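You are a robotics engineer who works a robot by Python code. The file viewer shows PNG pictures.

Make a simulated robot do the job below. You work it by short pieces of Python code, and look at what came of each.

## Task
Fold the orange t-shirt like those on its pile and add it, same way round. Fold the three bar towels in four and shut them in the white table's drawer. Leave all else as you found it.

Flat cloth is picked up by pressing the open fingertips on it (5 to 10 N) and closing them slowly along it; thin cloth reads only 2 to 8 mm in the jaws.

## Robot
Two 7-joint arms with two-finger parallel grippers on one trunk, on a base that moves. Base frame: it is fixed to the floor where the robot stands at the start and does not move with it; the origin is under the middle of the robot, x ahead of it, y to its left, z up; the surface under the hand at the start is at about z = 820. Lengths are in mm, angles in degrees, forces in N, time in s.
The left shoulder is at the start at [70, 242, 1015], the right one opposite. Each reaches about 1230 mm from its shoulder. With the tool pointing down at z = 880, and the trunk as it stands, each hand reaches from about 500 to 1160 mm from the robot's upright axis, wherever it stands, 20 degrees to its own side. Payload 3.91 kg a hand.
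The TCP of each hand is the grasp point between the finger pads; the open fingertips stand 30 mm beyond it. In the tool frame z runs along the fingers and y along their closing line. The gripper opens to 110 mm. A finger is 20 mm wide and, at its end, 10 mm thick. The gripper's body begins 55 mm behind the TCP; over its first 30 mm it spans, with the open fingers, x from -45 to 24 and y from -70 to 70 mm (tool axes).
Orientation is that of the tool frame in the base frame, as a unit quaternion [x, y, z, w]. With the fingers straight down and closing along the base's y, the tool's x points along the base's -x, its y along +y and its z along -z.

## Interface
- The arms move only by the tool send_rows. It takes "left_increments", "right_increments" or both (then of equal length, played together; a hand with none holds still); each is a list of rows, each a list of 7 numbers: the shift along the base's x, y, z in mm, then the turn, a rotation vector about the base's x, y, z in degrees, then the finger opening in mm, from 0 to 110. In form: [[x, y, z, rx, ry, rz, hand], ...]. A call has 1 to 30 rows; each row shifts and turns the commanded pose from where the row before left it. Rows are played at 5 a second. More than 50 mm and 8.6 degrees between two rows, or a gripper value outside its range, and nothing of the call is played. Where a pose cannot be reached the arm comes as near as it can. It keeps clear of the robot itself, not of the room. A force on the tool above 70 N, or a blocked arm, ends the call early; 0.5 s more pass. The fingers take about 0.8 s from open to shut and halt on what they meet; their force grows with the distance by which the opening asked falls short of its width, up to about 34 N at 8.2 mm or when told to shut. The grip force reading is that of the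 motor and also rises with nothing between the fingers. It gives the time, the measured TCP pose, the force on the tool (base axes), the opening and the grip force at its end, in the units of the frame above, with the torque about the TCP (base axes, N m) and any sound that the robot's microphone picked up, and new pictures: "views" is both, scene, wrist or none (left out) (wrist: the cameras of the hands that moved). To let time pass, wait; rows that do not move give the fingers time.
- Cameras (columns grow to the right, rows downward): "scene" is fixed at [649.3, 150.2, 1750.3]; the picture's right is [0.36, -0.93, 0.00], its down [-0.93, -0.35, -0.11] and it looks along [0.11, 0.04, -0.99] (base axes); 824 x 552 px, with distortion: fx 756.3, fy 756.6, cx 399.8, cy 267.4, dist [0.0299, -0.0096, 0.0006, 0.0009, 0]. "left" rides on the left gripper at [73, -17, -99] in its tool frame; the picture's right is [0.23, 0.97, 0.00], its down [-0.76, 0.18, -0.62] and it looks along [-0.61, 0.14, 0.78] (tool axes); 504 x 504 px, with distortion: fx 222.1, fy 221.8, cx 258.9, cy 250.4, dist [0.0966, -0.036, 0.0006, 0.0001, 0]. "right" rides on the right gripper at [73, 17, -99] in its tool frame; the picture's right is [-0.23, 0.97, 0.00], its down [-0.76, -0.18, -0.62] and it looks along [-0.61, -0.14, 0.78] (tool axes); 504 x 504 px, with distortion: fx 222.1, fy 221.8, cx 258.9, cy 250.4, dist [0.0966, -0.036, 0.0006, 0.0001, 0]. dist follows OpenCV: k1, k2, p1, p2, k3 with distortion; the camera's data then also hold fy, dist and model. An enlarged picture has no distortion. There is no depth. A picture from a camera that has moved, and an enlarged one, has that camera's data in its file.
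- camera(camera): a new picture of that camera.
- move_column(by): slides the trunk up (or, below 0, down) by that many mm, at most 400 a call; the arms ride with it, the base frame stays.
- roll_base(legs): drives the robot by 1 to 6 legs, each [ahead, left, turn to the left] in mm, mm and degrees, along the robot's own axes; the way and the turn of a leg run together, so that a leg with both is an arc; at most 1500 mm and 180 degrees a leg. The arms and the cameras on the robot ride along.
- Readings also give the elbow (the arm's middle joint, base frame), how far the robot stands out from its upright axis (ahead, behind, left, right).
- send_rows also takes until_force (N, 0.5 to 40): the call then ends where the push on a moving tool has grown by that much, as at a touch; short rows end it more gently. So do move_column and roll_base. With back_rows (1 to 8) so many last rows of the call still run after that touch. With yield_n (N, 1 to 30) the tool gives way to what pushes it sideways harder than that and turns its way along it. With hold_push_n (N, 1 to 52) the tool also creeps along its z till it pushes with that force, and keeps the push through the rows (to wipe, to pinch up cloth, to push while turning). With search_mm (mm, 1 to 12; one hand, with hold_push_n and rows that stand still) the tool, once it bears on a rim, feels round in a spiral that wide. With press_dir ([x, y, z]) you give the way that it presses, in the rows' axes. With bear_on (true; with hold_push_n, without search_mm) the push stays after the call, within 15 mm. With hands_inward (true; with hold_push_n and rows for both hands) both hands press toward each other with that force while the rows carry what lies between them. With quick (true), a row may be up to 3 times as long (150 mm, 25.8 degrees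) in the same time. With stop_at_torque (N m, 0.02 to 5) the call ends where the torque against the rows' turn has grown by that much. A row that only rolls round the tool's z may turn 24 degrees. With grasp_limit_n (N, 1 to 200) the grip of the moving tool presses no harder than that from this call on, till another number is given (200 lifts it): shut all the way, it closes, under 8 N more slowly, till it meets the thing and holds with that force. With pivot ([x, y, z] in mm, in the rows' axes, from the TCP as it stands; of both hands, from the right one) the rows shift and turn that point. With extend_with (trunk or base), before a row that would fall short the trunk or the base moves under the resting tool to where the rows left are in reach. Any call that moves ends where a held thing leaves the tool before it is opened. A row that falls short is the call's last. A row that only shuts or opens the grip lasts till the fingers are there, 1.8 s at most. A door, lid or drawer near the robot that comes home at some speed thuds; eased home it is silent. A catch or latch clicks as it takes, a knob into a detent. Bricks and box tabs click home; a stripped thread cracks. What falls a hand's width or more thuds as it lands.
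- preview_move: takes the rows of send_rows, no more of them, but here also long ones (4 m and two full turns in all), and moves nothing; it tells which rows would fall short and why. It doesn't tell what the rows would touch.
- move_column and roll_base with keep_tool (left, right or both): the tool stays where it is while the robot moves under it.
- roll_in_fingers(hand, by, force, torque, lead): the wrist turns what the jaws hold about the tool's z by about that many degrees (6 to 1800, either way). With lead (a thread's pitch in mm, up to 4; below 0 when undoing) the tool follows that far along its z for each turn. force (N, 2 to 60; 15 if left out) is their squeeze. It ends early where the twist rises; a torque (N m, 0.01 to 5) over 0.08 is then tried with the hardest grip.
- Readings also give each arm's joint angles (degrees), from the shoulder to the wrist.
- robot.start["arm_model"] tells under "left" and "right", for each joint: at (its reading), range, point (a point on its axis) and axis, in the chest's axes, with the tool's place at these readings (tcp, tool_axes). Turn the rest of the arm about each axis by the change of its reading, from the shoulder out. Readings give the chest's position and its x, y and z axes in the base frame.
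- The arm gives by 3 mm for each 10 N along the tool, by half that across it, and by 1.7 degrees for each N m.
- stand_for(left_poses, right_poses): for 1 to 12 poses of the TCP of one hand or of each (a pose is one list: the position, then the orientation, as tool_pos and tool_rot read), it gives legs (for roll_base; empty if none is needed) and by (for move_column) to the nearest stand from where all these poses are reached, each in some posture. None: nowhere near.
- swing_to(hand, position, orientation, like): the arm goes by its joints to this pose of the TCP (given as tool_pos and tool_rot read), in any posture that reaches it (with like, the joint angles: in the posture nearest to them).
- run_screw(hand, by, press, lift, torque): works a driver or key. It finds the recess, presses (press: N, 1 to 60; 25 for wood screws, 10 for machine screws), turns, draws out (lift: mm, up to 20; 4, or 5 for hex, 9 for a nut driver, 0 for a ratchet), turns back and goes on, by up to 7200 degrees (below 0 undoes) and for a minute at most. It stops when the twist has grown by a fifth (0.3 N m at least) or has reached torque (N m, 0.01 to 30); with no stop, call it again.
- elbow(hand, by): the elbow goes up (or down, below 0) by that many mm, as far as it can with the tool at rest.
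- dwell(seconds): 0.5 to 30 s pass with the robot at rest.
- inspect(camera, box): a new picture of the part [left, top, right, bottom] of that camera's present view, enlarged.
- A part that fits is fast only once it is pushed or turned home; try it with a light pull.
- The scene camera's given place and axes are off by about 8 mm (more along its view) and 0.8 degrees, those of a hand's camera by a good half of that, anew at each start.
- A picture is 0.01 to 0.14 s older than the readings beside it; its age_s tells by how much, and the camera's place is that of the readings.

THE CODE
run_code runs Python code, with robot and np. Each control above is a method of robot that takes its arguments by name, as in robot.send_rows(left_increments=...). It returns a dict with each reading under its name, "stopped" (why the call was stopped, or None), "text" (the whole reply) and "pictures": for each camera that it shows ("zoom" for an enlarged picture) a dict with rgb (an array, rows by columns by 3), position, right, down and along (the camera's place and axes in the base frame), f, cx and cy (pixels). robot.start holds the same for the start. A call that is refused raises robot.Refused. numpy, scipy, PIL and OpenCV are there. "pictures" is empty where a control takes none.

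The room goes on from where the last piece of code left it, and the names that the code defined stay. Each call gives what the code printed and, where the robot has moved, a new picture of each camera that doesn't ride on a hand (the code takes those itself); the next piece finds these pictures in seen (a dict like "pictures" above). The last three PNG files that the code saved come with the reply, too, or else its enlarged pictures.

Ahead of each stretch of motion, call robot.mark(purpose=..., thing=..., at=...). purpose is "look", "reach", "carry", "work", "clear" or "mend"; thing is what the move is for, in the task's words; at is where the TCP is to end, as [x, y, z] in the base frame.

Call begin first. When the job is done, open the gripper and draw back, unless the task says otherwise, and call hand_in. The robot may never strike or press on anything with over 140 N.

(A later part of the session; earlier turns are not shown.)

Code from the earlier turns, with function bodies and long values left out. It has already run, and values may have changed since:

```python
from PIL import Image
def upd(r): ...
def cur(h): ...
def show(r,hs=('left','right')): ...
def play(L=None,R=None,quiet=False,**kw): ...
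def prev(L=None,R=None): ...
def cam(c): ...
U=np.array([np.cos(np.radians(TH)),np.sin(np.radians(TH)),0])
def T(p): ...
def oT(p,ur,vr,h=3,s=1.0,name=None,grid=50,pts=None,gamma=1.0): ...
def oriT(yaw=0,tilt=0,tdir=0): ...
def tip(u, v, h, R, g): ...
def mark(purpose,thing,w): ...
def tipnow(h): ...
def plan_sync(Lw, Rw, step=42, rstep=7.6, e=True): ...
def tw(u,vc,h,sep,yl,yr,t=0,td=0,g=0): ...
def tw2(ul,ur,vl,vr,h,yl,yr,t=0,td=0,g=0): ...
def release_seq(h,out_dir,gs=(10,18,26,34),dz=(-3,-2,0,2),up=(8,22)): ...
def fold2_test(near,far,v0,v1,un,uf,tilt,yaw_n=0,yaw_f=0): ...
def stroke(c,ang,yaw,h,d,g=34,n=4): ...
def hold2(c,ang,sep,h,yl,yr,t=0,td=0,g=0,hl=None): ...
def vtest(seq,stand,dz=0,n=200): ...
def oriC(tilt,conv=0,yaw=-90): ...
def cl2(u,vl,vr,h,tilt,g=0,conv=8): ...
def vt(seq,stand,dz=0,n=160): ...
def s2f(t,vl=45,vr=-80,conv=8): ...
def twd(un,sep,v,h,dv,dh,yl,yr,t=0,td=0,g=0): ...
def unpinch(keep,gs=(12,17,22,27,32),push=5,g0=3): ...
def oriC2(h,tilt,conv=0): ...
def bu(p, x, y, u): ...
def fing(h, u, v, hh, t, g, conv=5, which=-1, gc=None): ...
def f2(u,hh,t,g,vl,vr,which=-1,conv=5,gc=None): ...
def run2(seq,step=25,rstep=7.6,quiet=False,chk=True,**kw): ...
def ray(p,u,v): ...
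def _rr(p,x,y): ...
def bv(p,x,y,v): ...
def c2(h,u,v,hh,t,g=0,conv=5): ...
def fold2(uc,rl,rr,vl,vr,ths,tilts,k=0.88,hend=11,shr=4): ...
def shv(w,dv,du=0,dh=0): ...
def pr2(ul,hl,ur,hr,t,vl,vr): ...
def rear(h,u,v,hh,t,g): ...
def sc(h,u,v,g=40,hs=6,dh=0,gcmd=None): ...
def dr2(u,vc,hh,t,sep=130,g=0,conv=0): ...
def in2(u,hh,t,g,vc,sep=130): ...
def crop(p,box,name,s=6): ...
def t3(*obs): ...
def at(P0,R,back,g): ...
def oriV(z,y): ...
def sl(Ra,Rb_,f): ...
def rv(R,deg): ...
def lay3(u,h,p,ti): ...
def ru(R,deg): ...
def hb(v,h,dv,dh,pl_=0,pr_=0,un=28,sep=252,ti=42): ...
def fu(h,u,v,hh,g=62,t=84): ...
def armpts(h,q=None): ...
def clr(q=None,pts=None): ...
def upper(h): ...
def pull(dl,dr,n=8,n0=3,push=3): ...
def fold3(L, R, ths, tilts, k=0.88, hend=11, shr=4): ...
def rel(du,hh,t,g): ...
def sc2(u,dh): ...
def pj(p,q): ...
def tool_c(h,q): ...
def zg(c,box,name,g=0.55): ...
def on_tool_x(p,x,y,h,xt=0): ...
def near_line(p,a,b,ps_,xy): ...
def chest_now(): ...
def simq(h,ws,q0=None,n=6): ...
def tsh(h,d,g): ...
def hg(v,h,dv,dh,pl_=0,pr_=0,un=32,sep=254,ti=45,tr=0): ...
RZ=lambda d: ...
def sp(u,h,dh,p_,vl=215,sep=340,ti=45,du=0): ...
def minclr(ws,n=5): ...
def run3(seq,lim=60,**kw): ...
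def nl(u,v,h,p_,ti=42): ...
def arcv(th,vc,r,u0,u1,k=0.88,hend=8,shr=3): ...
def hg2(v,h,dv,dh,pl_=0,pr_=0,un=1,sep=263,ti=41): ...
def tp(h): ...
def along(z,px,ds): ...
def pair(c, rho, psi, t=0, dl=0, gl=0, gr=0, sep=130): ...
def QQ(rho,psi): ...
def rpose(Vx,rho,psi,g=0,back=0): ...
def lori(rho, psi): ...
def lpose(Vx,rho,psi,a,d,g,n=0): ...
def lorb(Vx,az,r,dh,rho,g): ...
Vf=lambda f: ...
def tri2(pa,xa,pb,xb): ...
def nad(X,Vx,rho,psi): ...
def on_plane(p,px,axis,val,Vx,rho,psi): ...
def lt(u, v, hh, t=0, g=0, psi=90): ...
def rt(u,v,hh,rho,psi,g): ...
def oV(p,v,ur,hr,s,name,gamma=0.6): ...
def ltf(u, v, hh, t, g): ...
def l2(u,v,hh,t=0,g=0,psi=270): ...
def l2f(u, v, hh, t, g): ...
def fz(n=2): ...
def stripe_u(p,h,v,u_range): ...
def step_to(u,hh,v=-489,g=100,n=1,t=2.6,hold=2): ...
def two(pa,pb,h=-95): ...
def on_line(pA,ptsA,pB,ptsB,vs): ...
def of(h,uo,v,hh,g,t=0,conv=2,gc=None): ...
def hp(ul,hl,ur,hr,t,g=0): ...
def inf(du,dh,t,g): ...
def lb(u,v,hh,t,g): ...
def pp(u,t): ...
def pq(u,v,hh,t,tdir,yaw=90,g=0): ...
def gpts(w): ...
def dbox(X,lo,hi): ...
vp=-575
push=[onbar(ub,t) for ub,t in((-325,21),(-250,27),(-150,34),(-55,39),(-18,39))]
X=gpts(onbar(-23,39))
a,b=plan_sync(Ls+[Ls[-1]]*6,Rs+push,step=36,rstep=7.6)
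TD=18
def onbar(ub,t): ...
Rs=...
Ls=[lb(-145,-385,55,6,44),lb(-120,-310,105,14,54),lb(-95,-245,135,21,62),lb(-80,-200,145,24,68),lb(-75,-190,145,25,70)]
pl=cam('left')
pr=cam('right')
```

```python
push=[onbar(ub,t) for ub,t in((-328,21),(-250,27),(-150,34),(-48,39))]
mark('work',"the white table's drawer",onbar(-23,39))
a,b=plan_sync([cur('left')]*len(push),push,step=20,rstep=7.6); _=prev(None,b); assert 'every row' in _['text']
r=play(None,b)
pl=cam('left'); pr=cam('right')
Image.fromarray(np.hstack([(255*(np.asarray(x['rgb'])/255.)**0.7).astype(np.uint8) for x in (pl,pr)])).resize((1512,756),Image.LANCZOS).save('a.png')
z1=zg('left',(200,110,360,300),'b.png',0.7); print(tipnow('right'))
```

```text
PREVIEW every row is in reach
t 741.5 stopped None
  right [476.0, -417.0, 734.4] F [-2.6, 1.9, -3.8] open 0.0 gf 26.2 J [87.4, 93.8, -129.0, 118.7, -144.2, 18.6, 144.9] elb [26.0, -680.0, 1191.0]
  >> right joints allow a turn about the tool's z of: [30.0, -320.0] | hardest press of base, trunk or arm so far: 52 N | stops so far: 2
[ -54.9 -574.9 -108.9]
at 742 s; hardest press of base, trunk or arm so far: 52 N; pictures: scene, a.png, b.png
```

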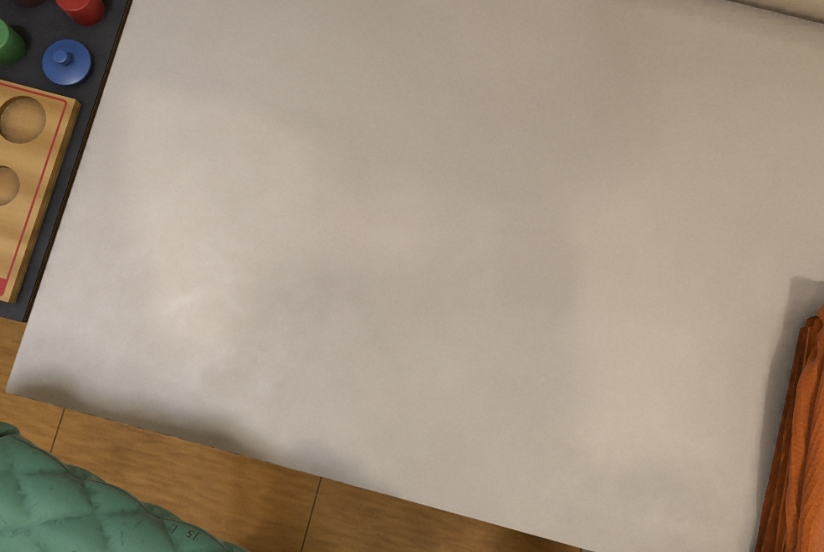

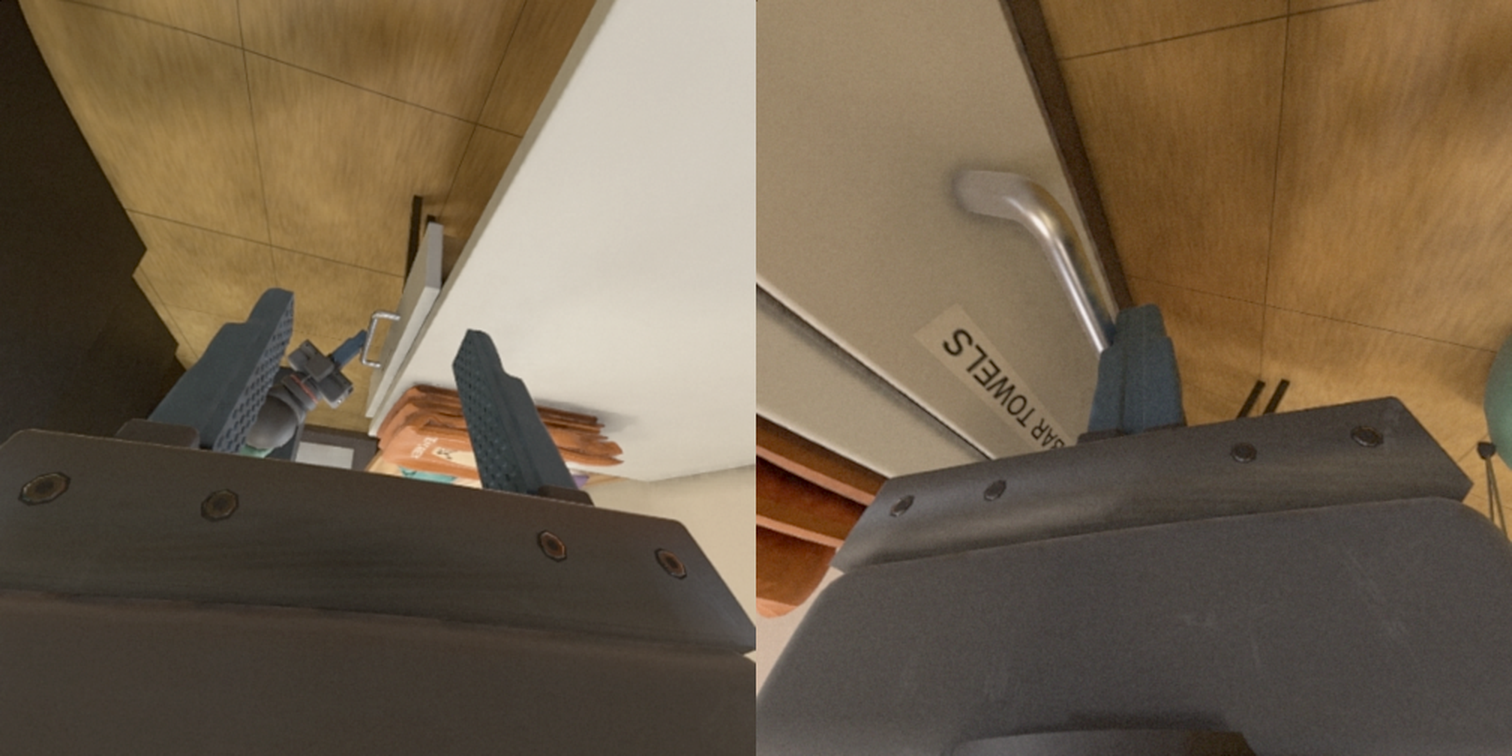

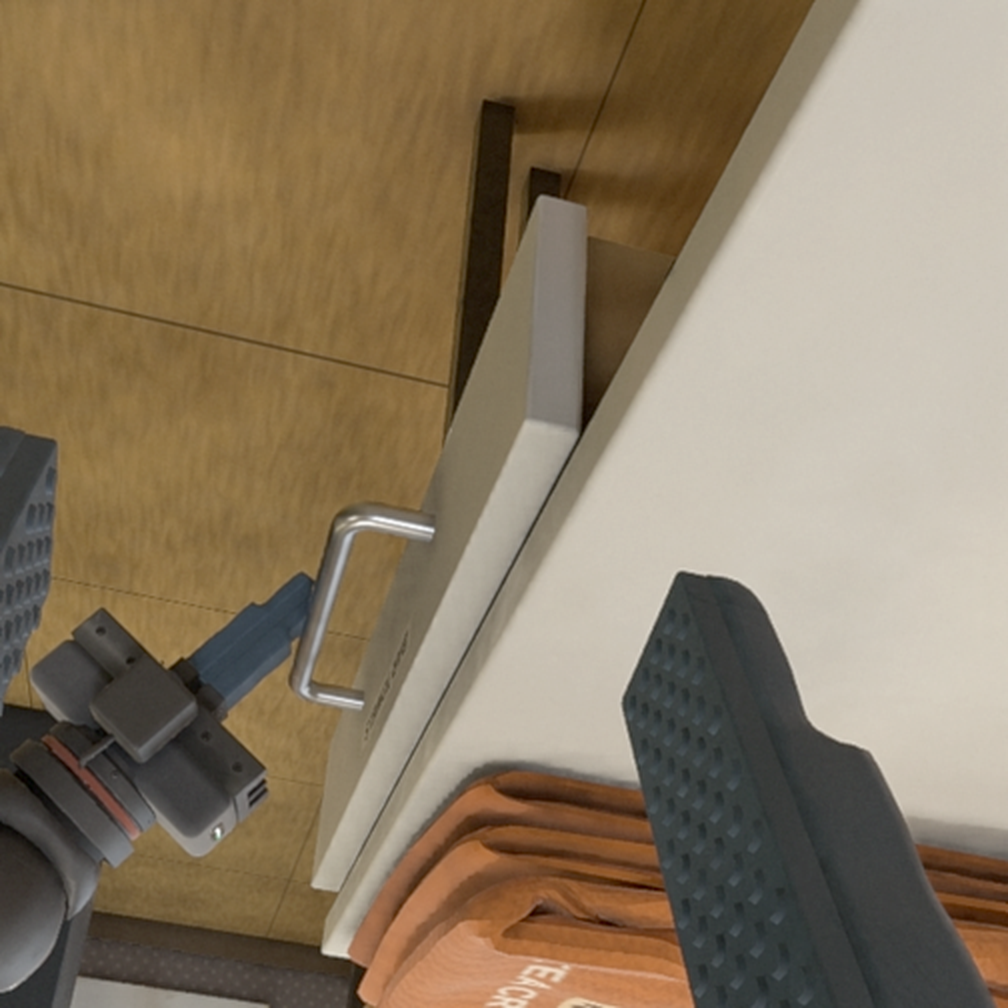

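```python
d=U*3.0
r=upd(robot.send_rows(right_increments=[[float(d[0]),float(d[1]),0,0,0,0,0.]]*12,until_force=9)); show(r,['right']); print(tipnow('right'))
z1=zg('left',(200,110,360,300),'b.png',0.7); pr=cam('right'); Image.fromarray((255*(np.asarray(pr['rgb'])/255.)**0.7).astype(np.uint8)).resize((1008,1008),Image.LANCZOS).save('a.png')
```

```text
t 744.3 stopped stopped in row 11 (right hand): the force on the tool changed by as much as was asked; the commanded pose now lies on the row's line, as far along as the tool got
  right [500.2, -414.3, 734.7] F [-3.7, -1.1, -2.5] open 0.0 gf 25.9 J [87.1, 91.4, -127.8, 116.8, -142.6, 18.6, 145.1] elb [50.0, -677.0, 1191.0]
  >> right joints allow a turn about the tool's z of: [30.0, -310.0] | heard: click | hardest press of base, trunk or arm so far: 52 N | stops so far: 2 | stopped in row 11 (right hand): the force on the tool changed by as much as was asked; the commanded pose now lies on the row's line, as far along as the tool got
[ -30.6 -574.7 -108.6]
at 744 s; hardest press of base, trunk or arm so far: 52 N; pictures: scene, b.png, a.png
```

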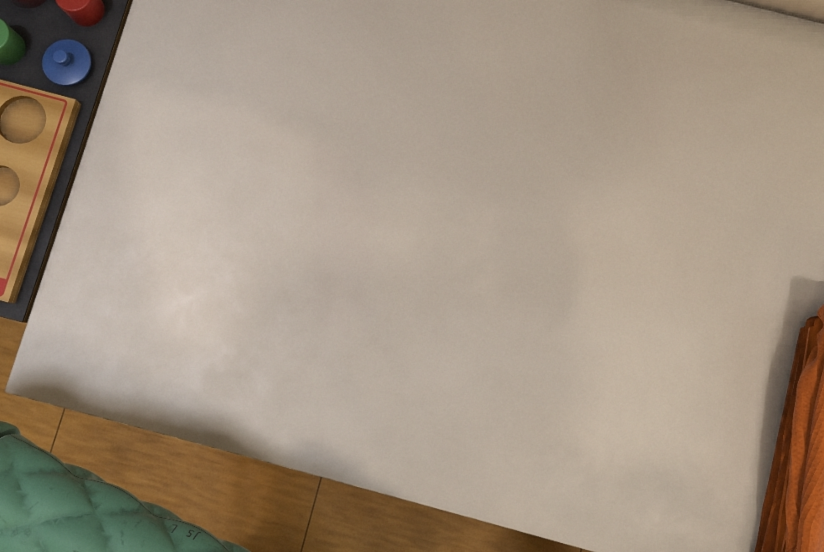

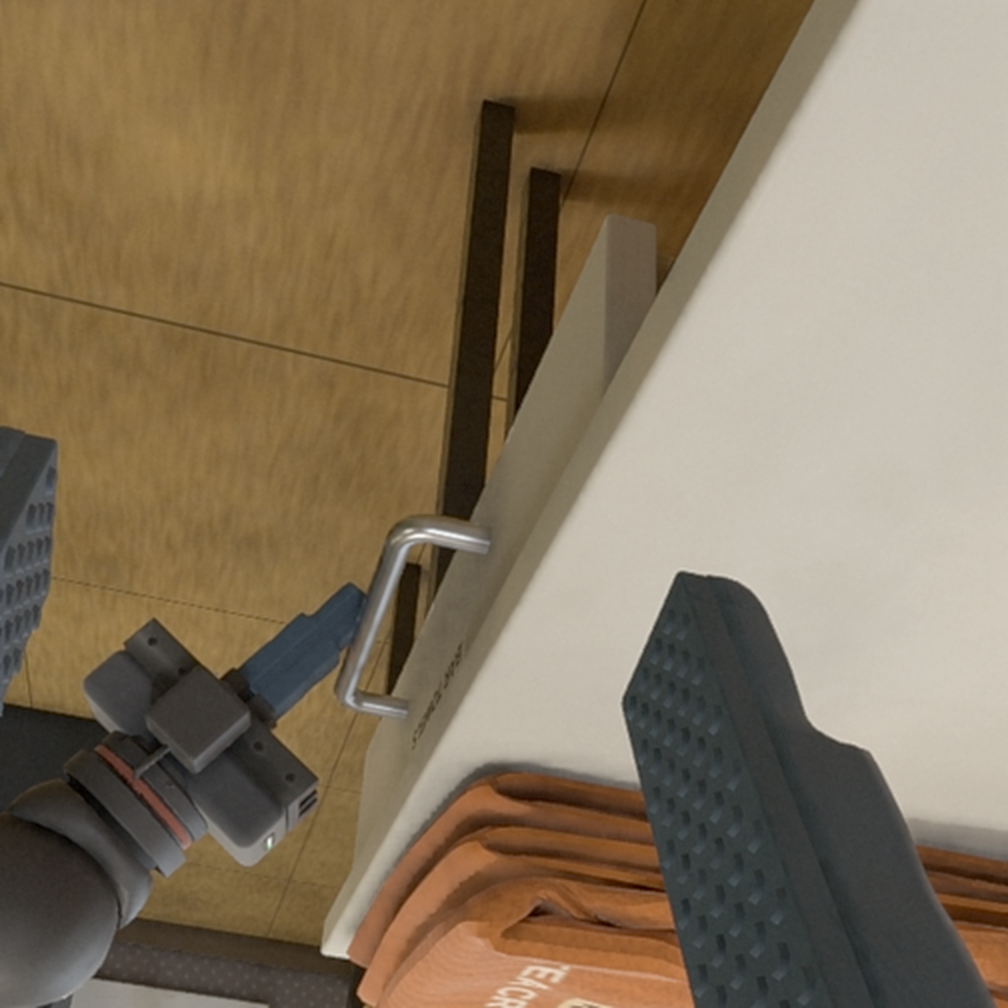

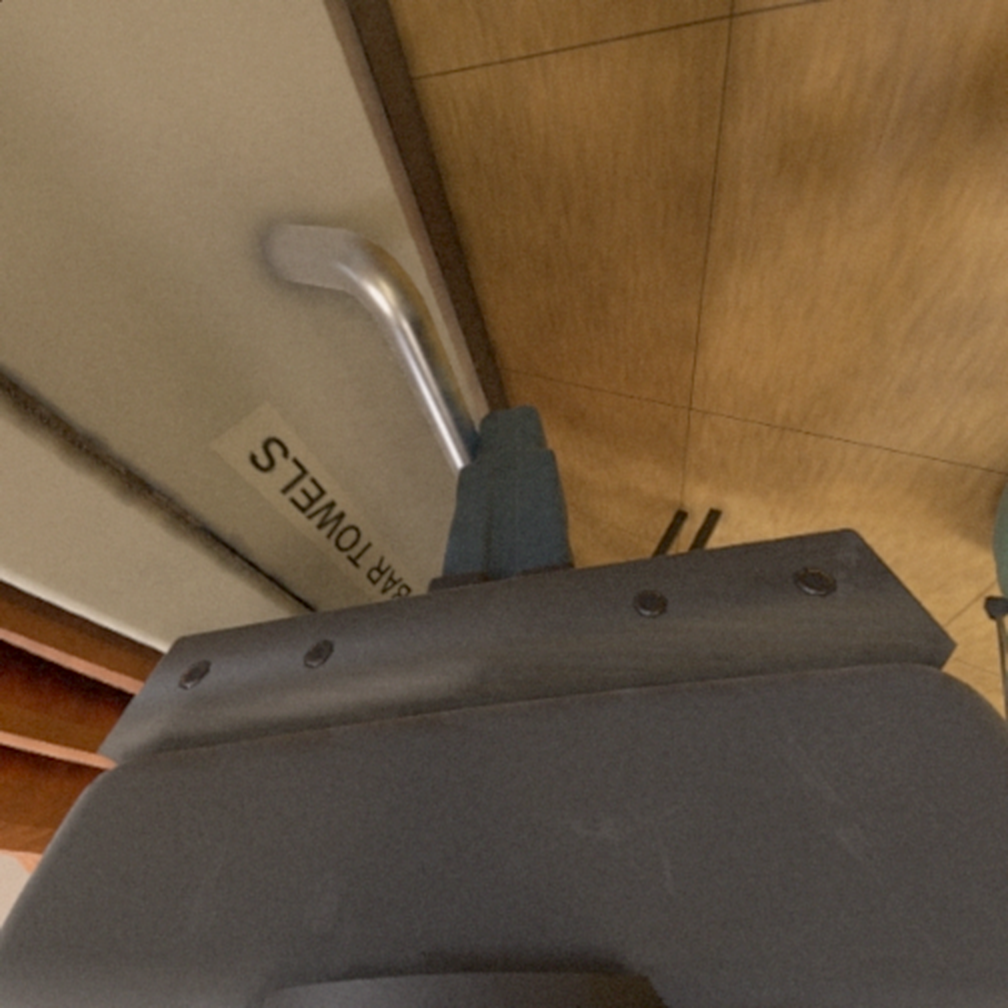

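```python
Rs=[pq(-75,-578,-100,37,TD,94,6),pq(-125,-610,-20,36,TD,94,40),pq(-145,-660,100,40,15,92,72),pq(-140,-690,170,44,12,90,84)]
simq('right',Rs)
a,b=plan_sync([cur('left')]*len(Rs),Rs,step=34,rstep=7.6); _=prev(None,b); assert 'every row' in _['text']
print(min(round(dbox(gpts(w),(2,-818,-25),(700,398,0))) for w in b),min(round(dbox(gpts(w),(15,-800,0),(380,-500,80))) for w in b))
mark('clear',"the white table's drawer",Rs[-1])
r=play(None,b); show(r)
pl=cam('left'); pr=cam('right')
z1=zg('left',(200,110,430,340),'b.png',0.7)
Image.fromarray((255*(np.asarray(pr['rgb'])/255.)**0.8).astype(np.uint8)).resize((1008,1008),Image.LANCZOS).save('a.png')
oT(pr,(-60,440),(-880,-420),72,1.6,'c.png',gamma=0.8)
```

```text
[  86.   96. -126.  120. -137.   21.  137.] err 0.0 elb [-563. -803.  369.] wr [-201. -619.   76.] 6
   [  81.  107. -114.  126. -115.   27.  113.] err 0.0 elb [-667. -788.  393.] wr [-248. -650.  158.] 87
   [  83.  118. -101.  129.  -95.   34.   97.] err 0.0 elb [-758. -757.  410.] wr [-282. -697.  268.] 200
   [ 85. 121. -95. 128. -88.  38.  94.] err 0.0 elb [-784. -745.  406.] wr [-290. -722.  328.] 263
PREVIEW every row is in reach
32 46
t 747.4 stopped None
  right [401.0, -539.3, 1011.9] F [0.1, 0.4, -0.5] open 83.1 gf 0.1 J [82.6, 121.4, -93.5, 127.6, -86.3, 35.9, 92.3] elb [-219.0, -644.0, 1244.0]
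  >> right joints allow a turn about the tool's z of: [80.0, -260.0] | hardest press of base, trunk or arm so far: 52 N | stops so far: 2
t 747.4 stopped None
  left [432.9, -16.1, 992.5] F [-0.3, -0.1, -0.1] open 68.6 gf 0.1 J [83.6, 22.7, -89.3, 123.1, 79.0, -67.0, 11.3] elb [419.0, 568.0, 1157.0]
  right [401.0, -539.3, 1011.9] F [0.1, 0.4, -0.5] open 83.1 gf 0.1 J [82.6, 121.4, -93.5, 127.6, -86.3, 35.9, 92.3] elb [-219.0, -644.0, 1244.0]
  >> right joints allow a turn about the tool's z of: [80.0, -260.0] | hardest press of base, trunk or arm so far: 52 N | stops so far: 2
at 747 s; hardest press of base, trunk or arm so far: 52 N; pictures: scene, b.png, a.png, c.png
```

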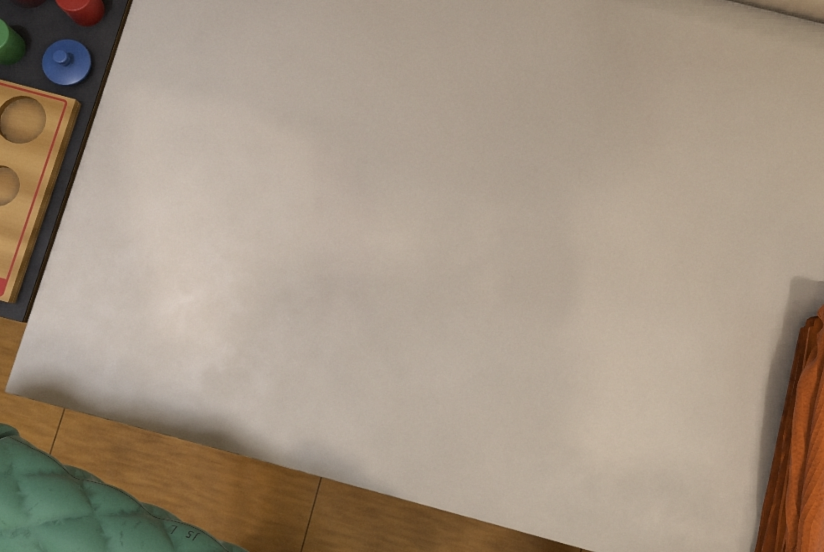

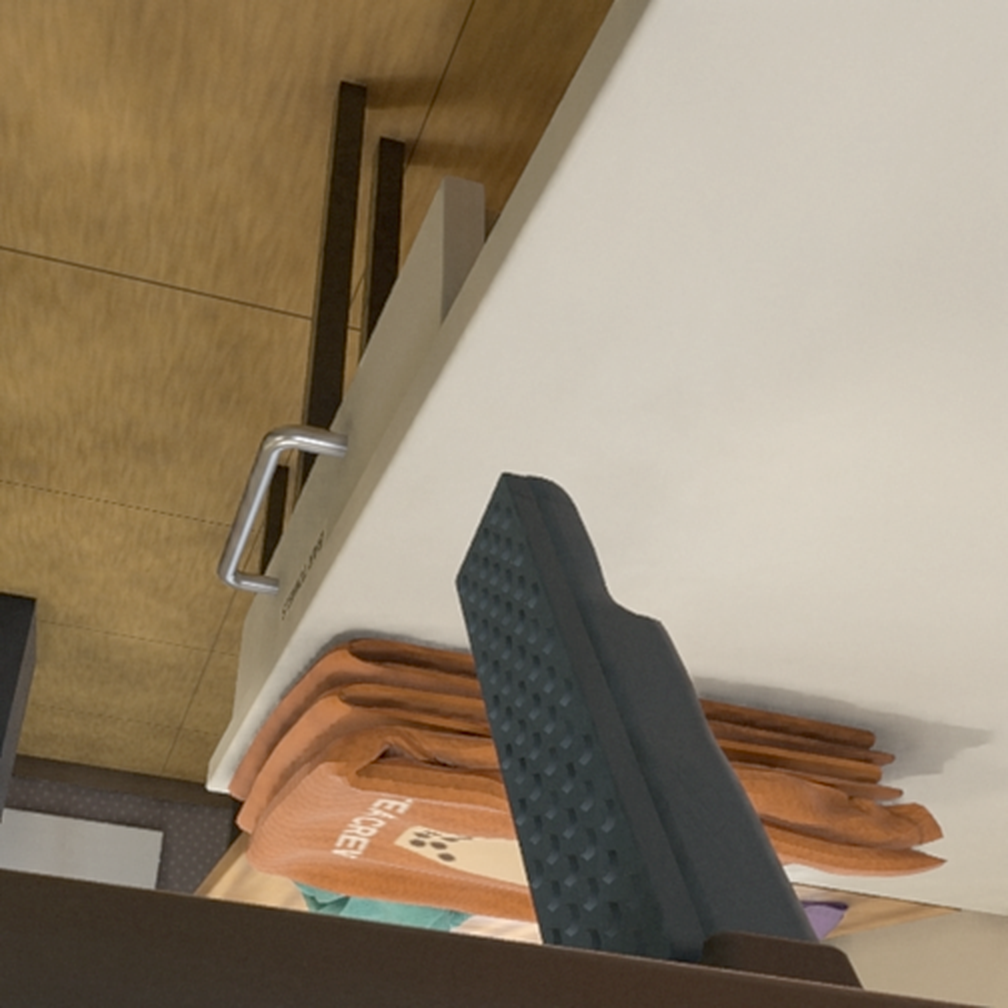

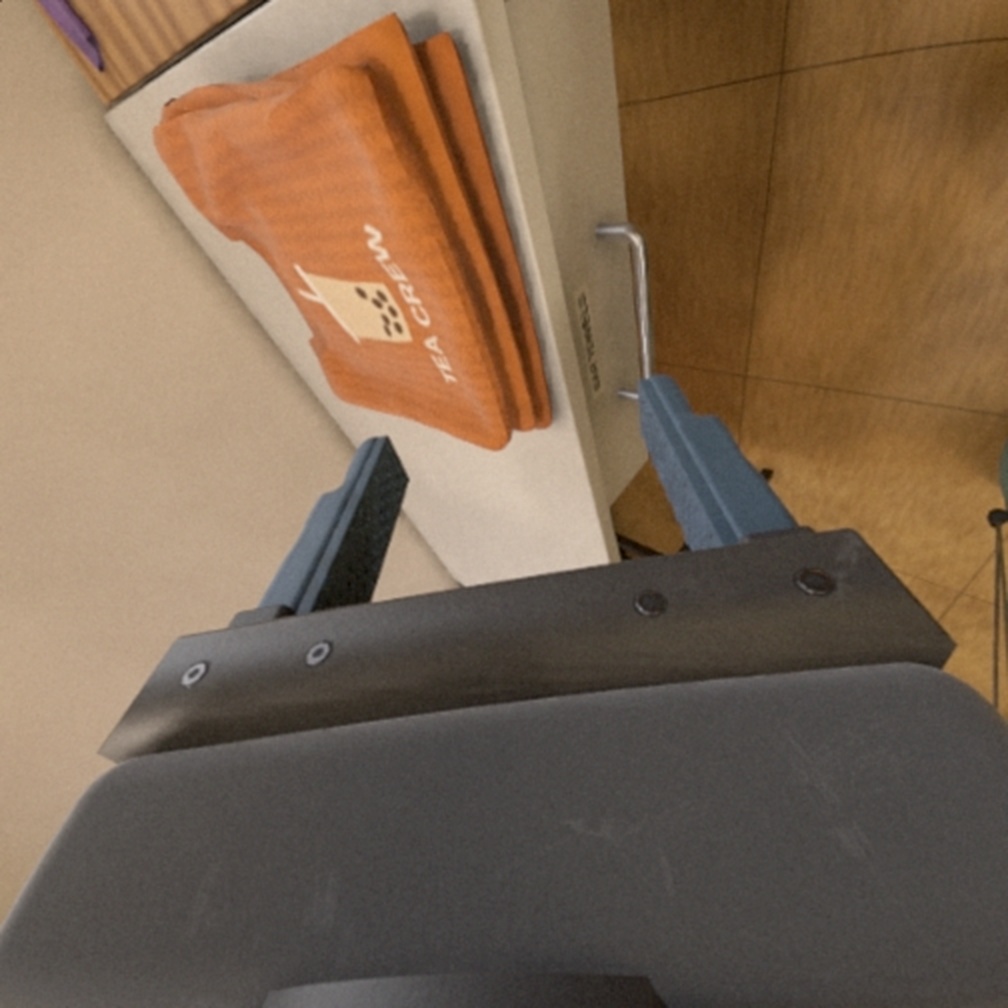

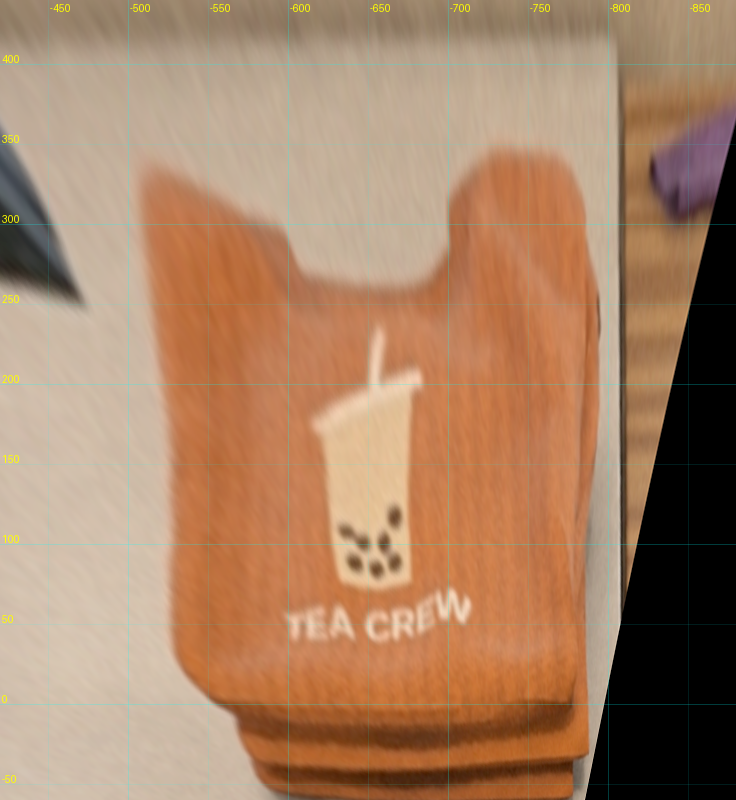

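Request:
hand_in()

```text
Handed in.
```

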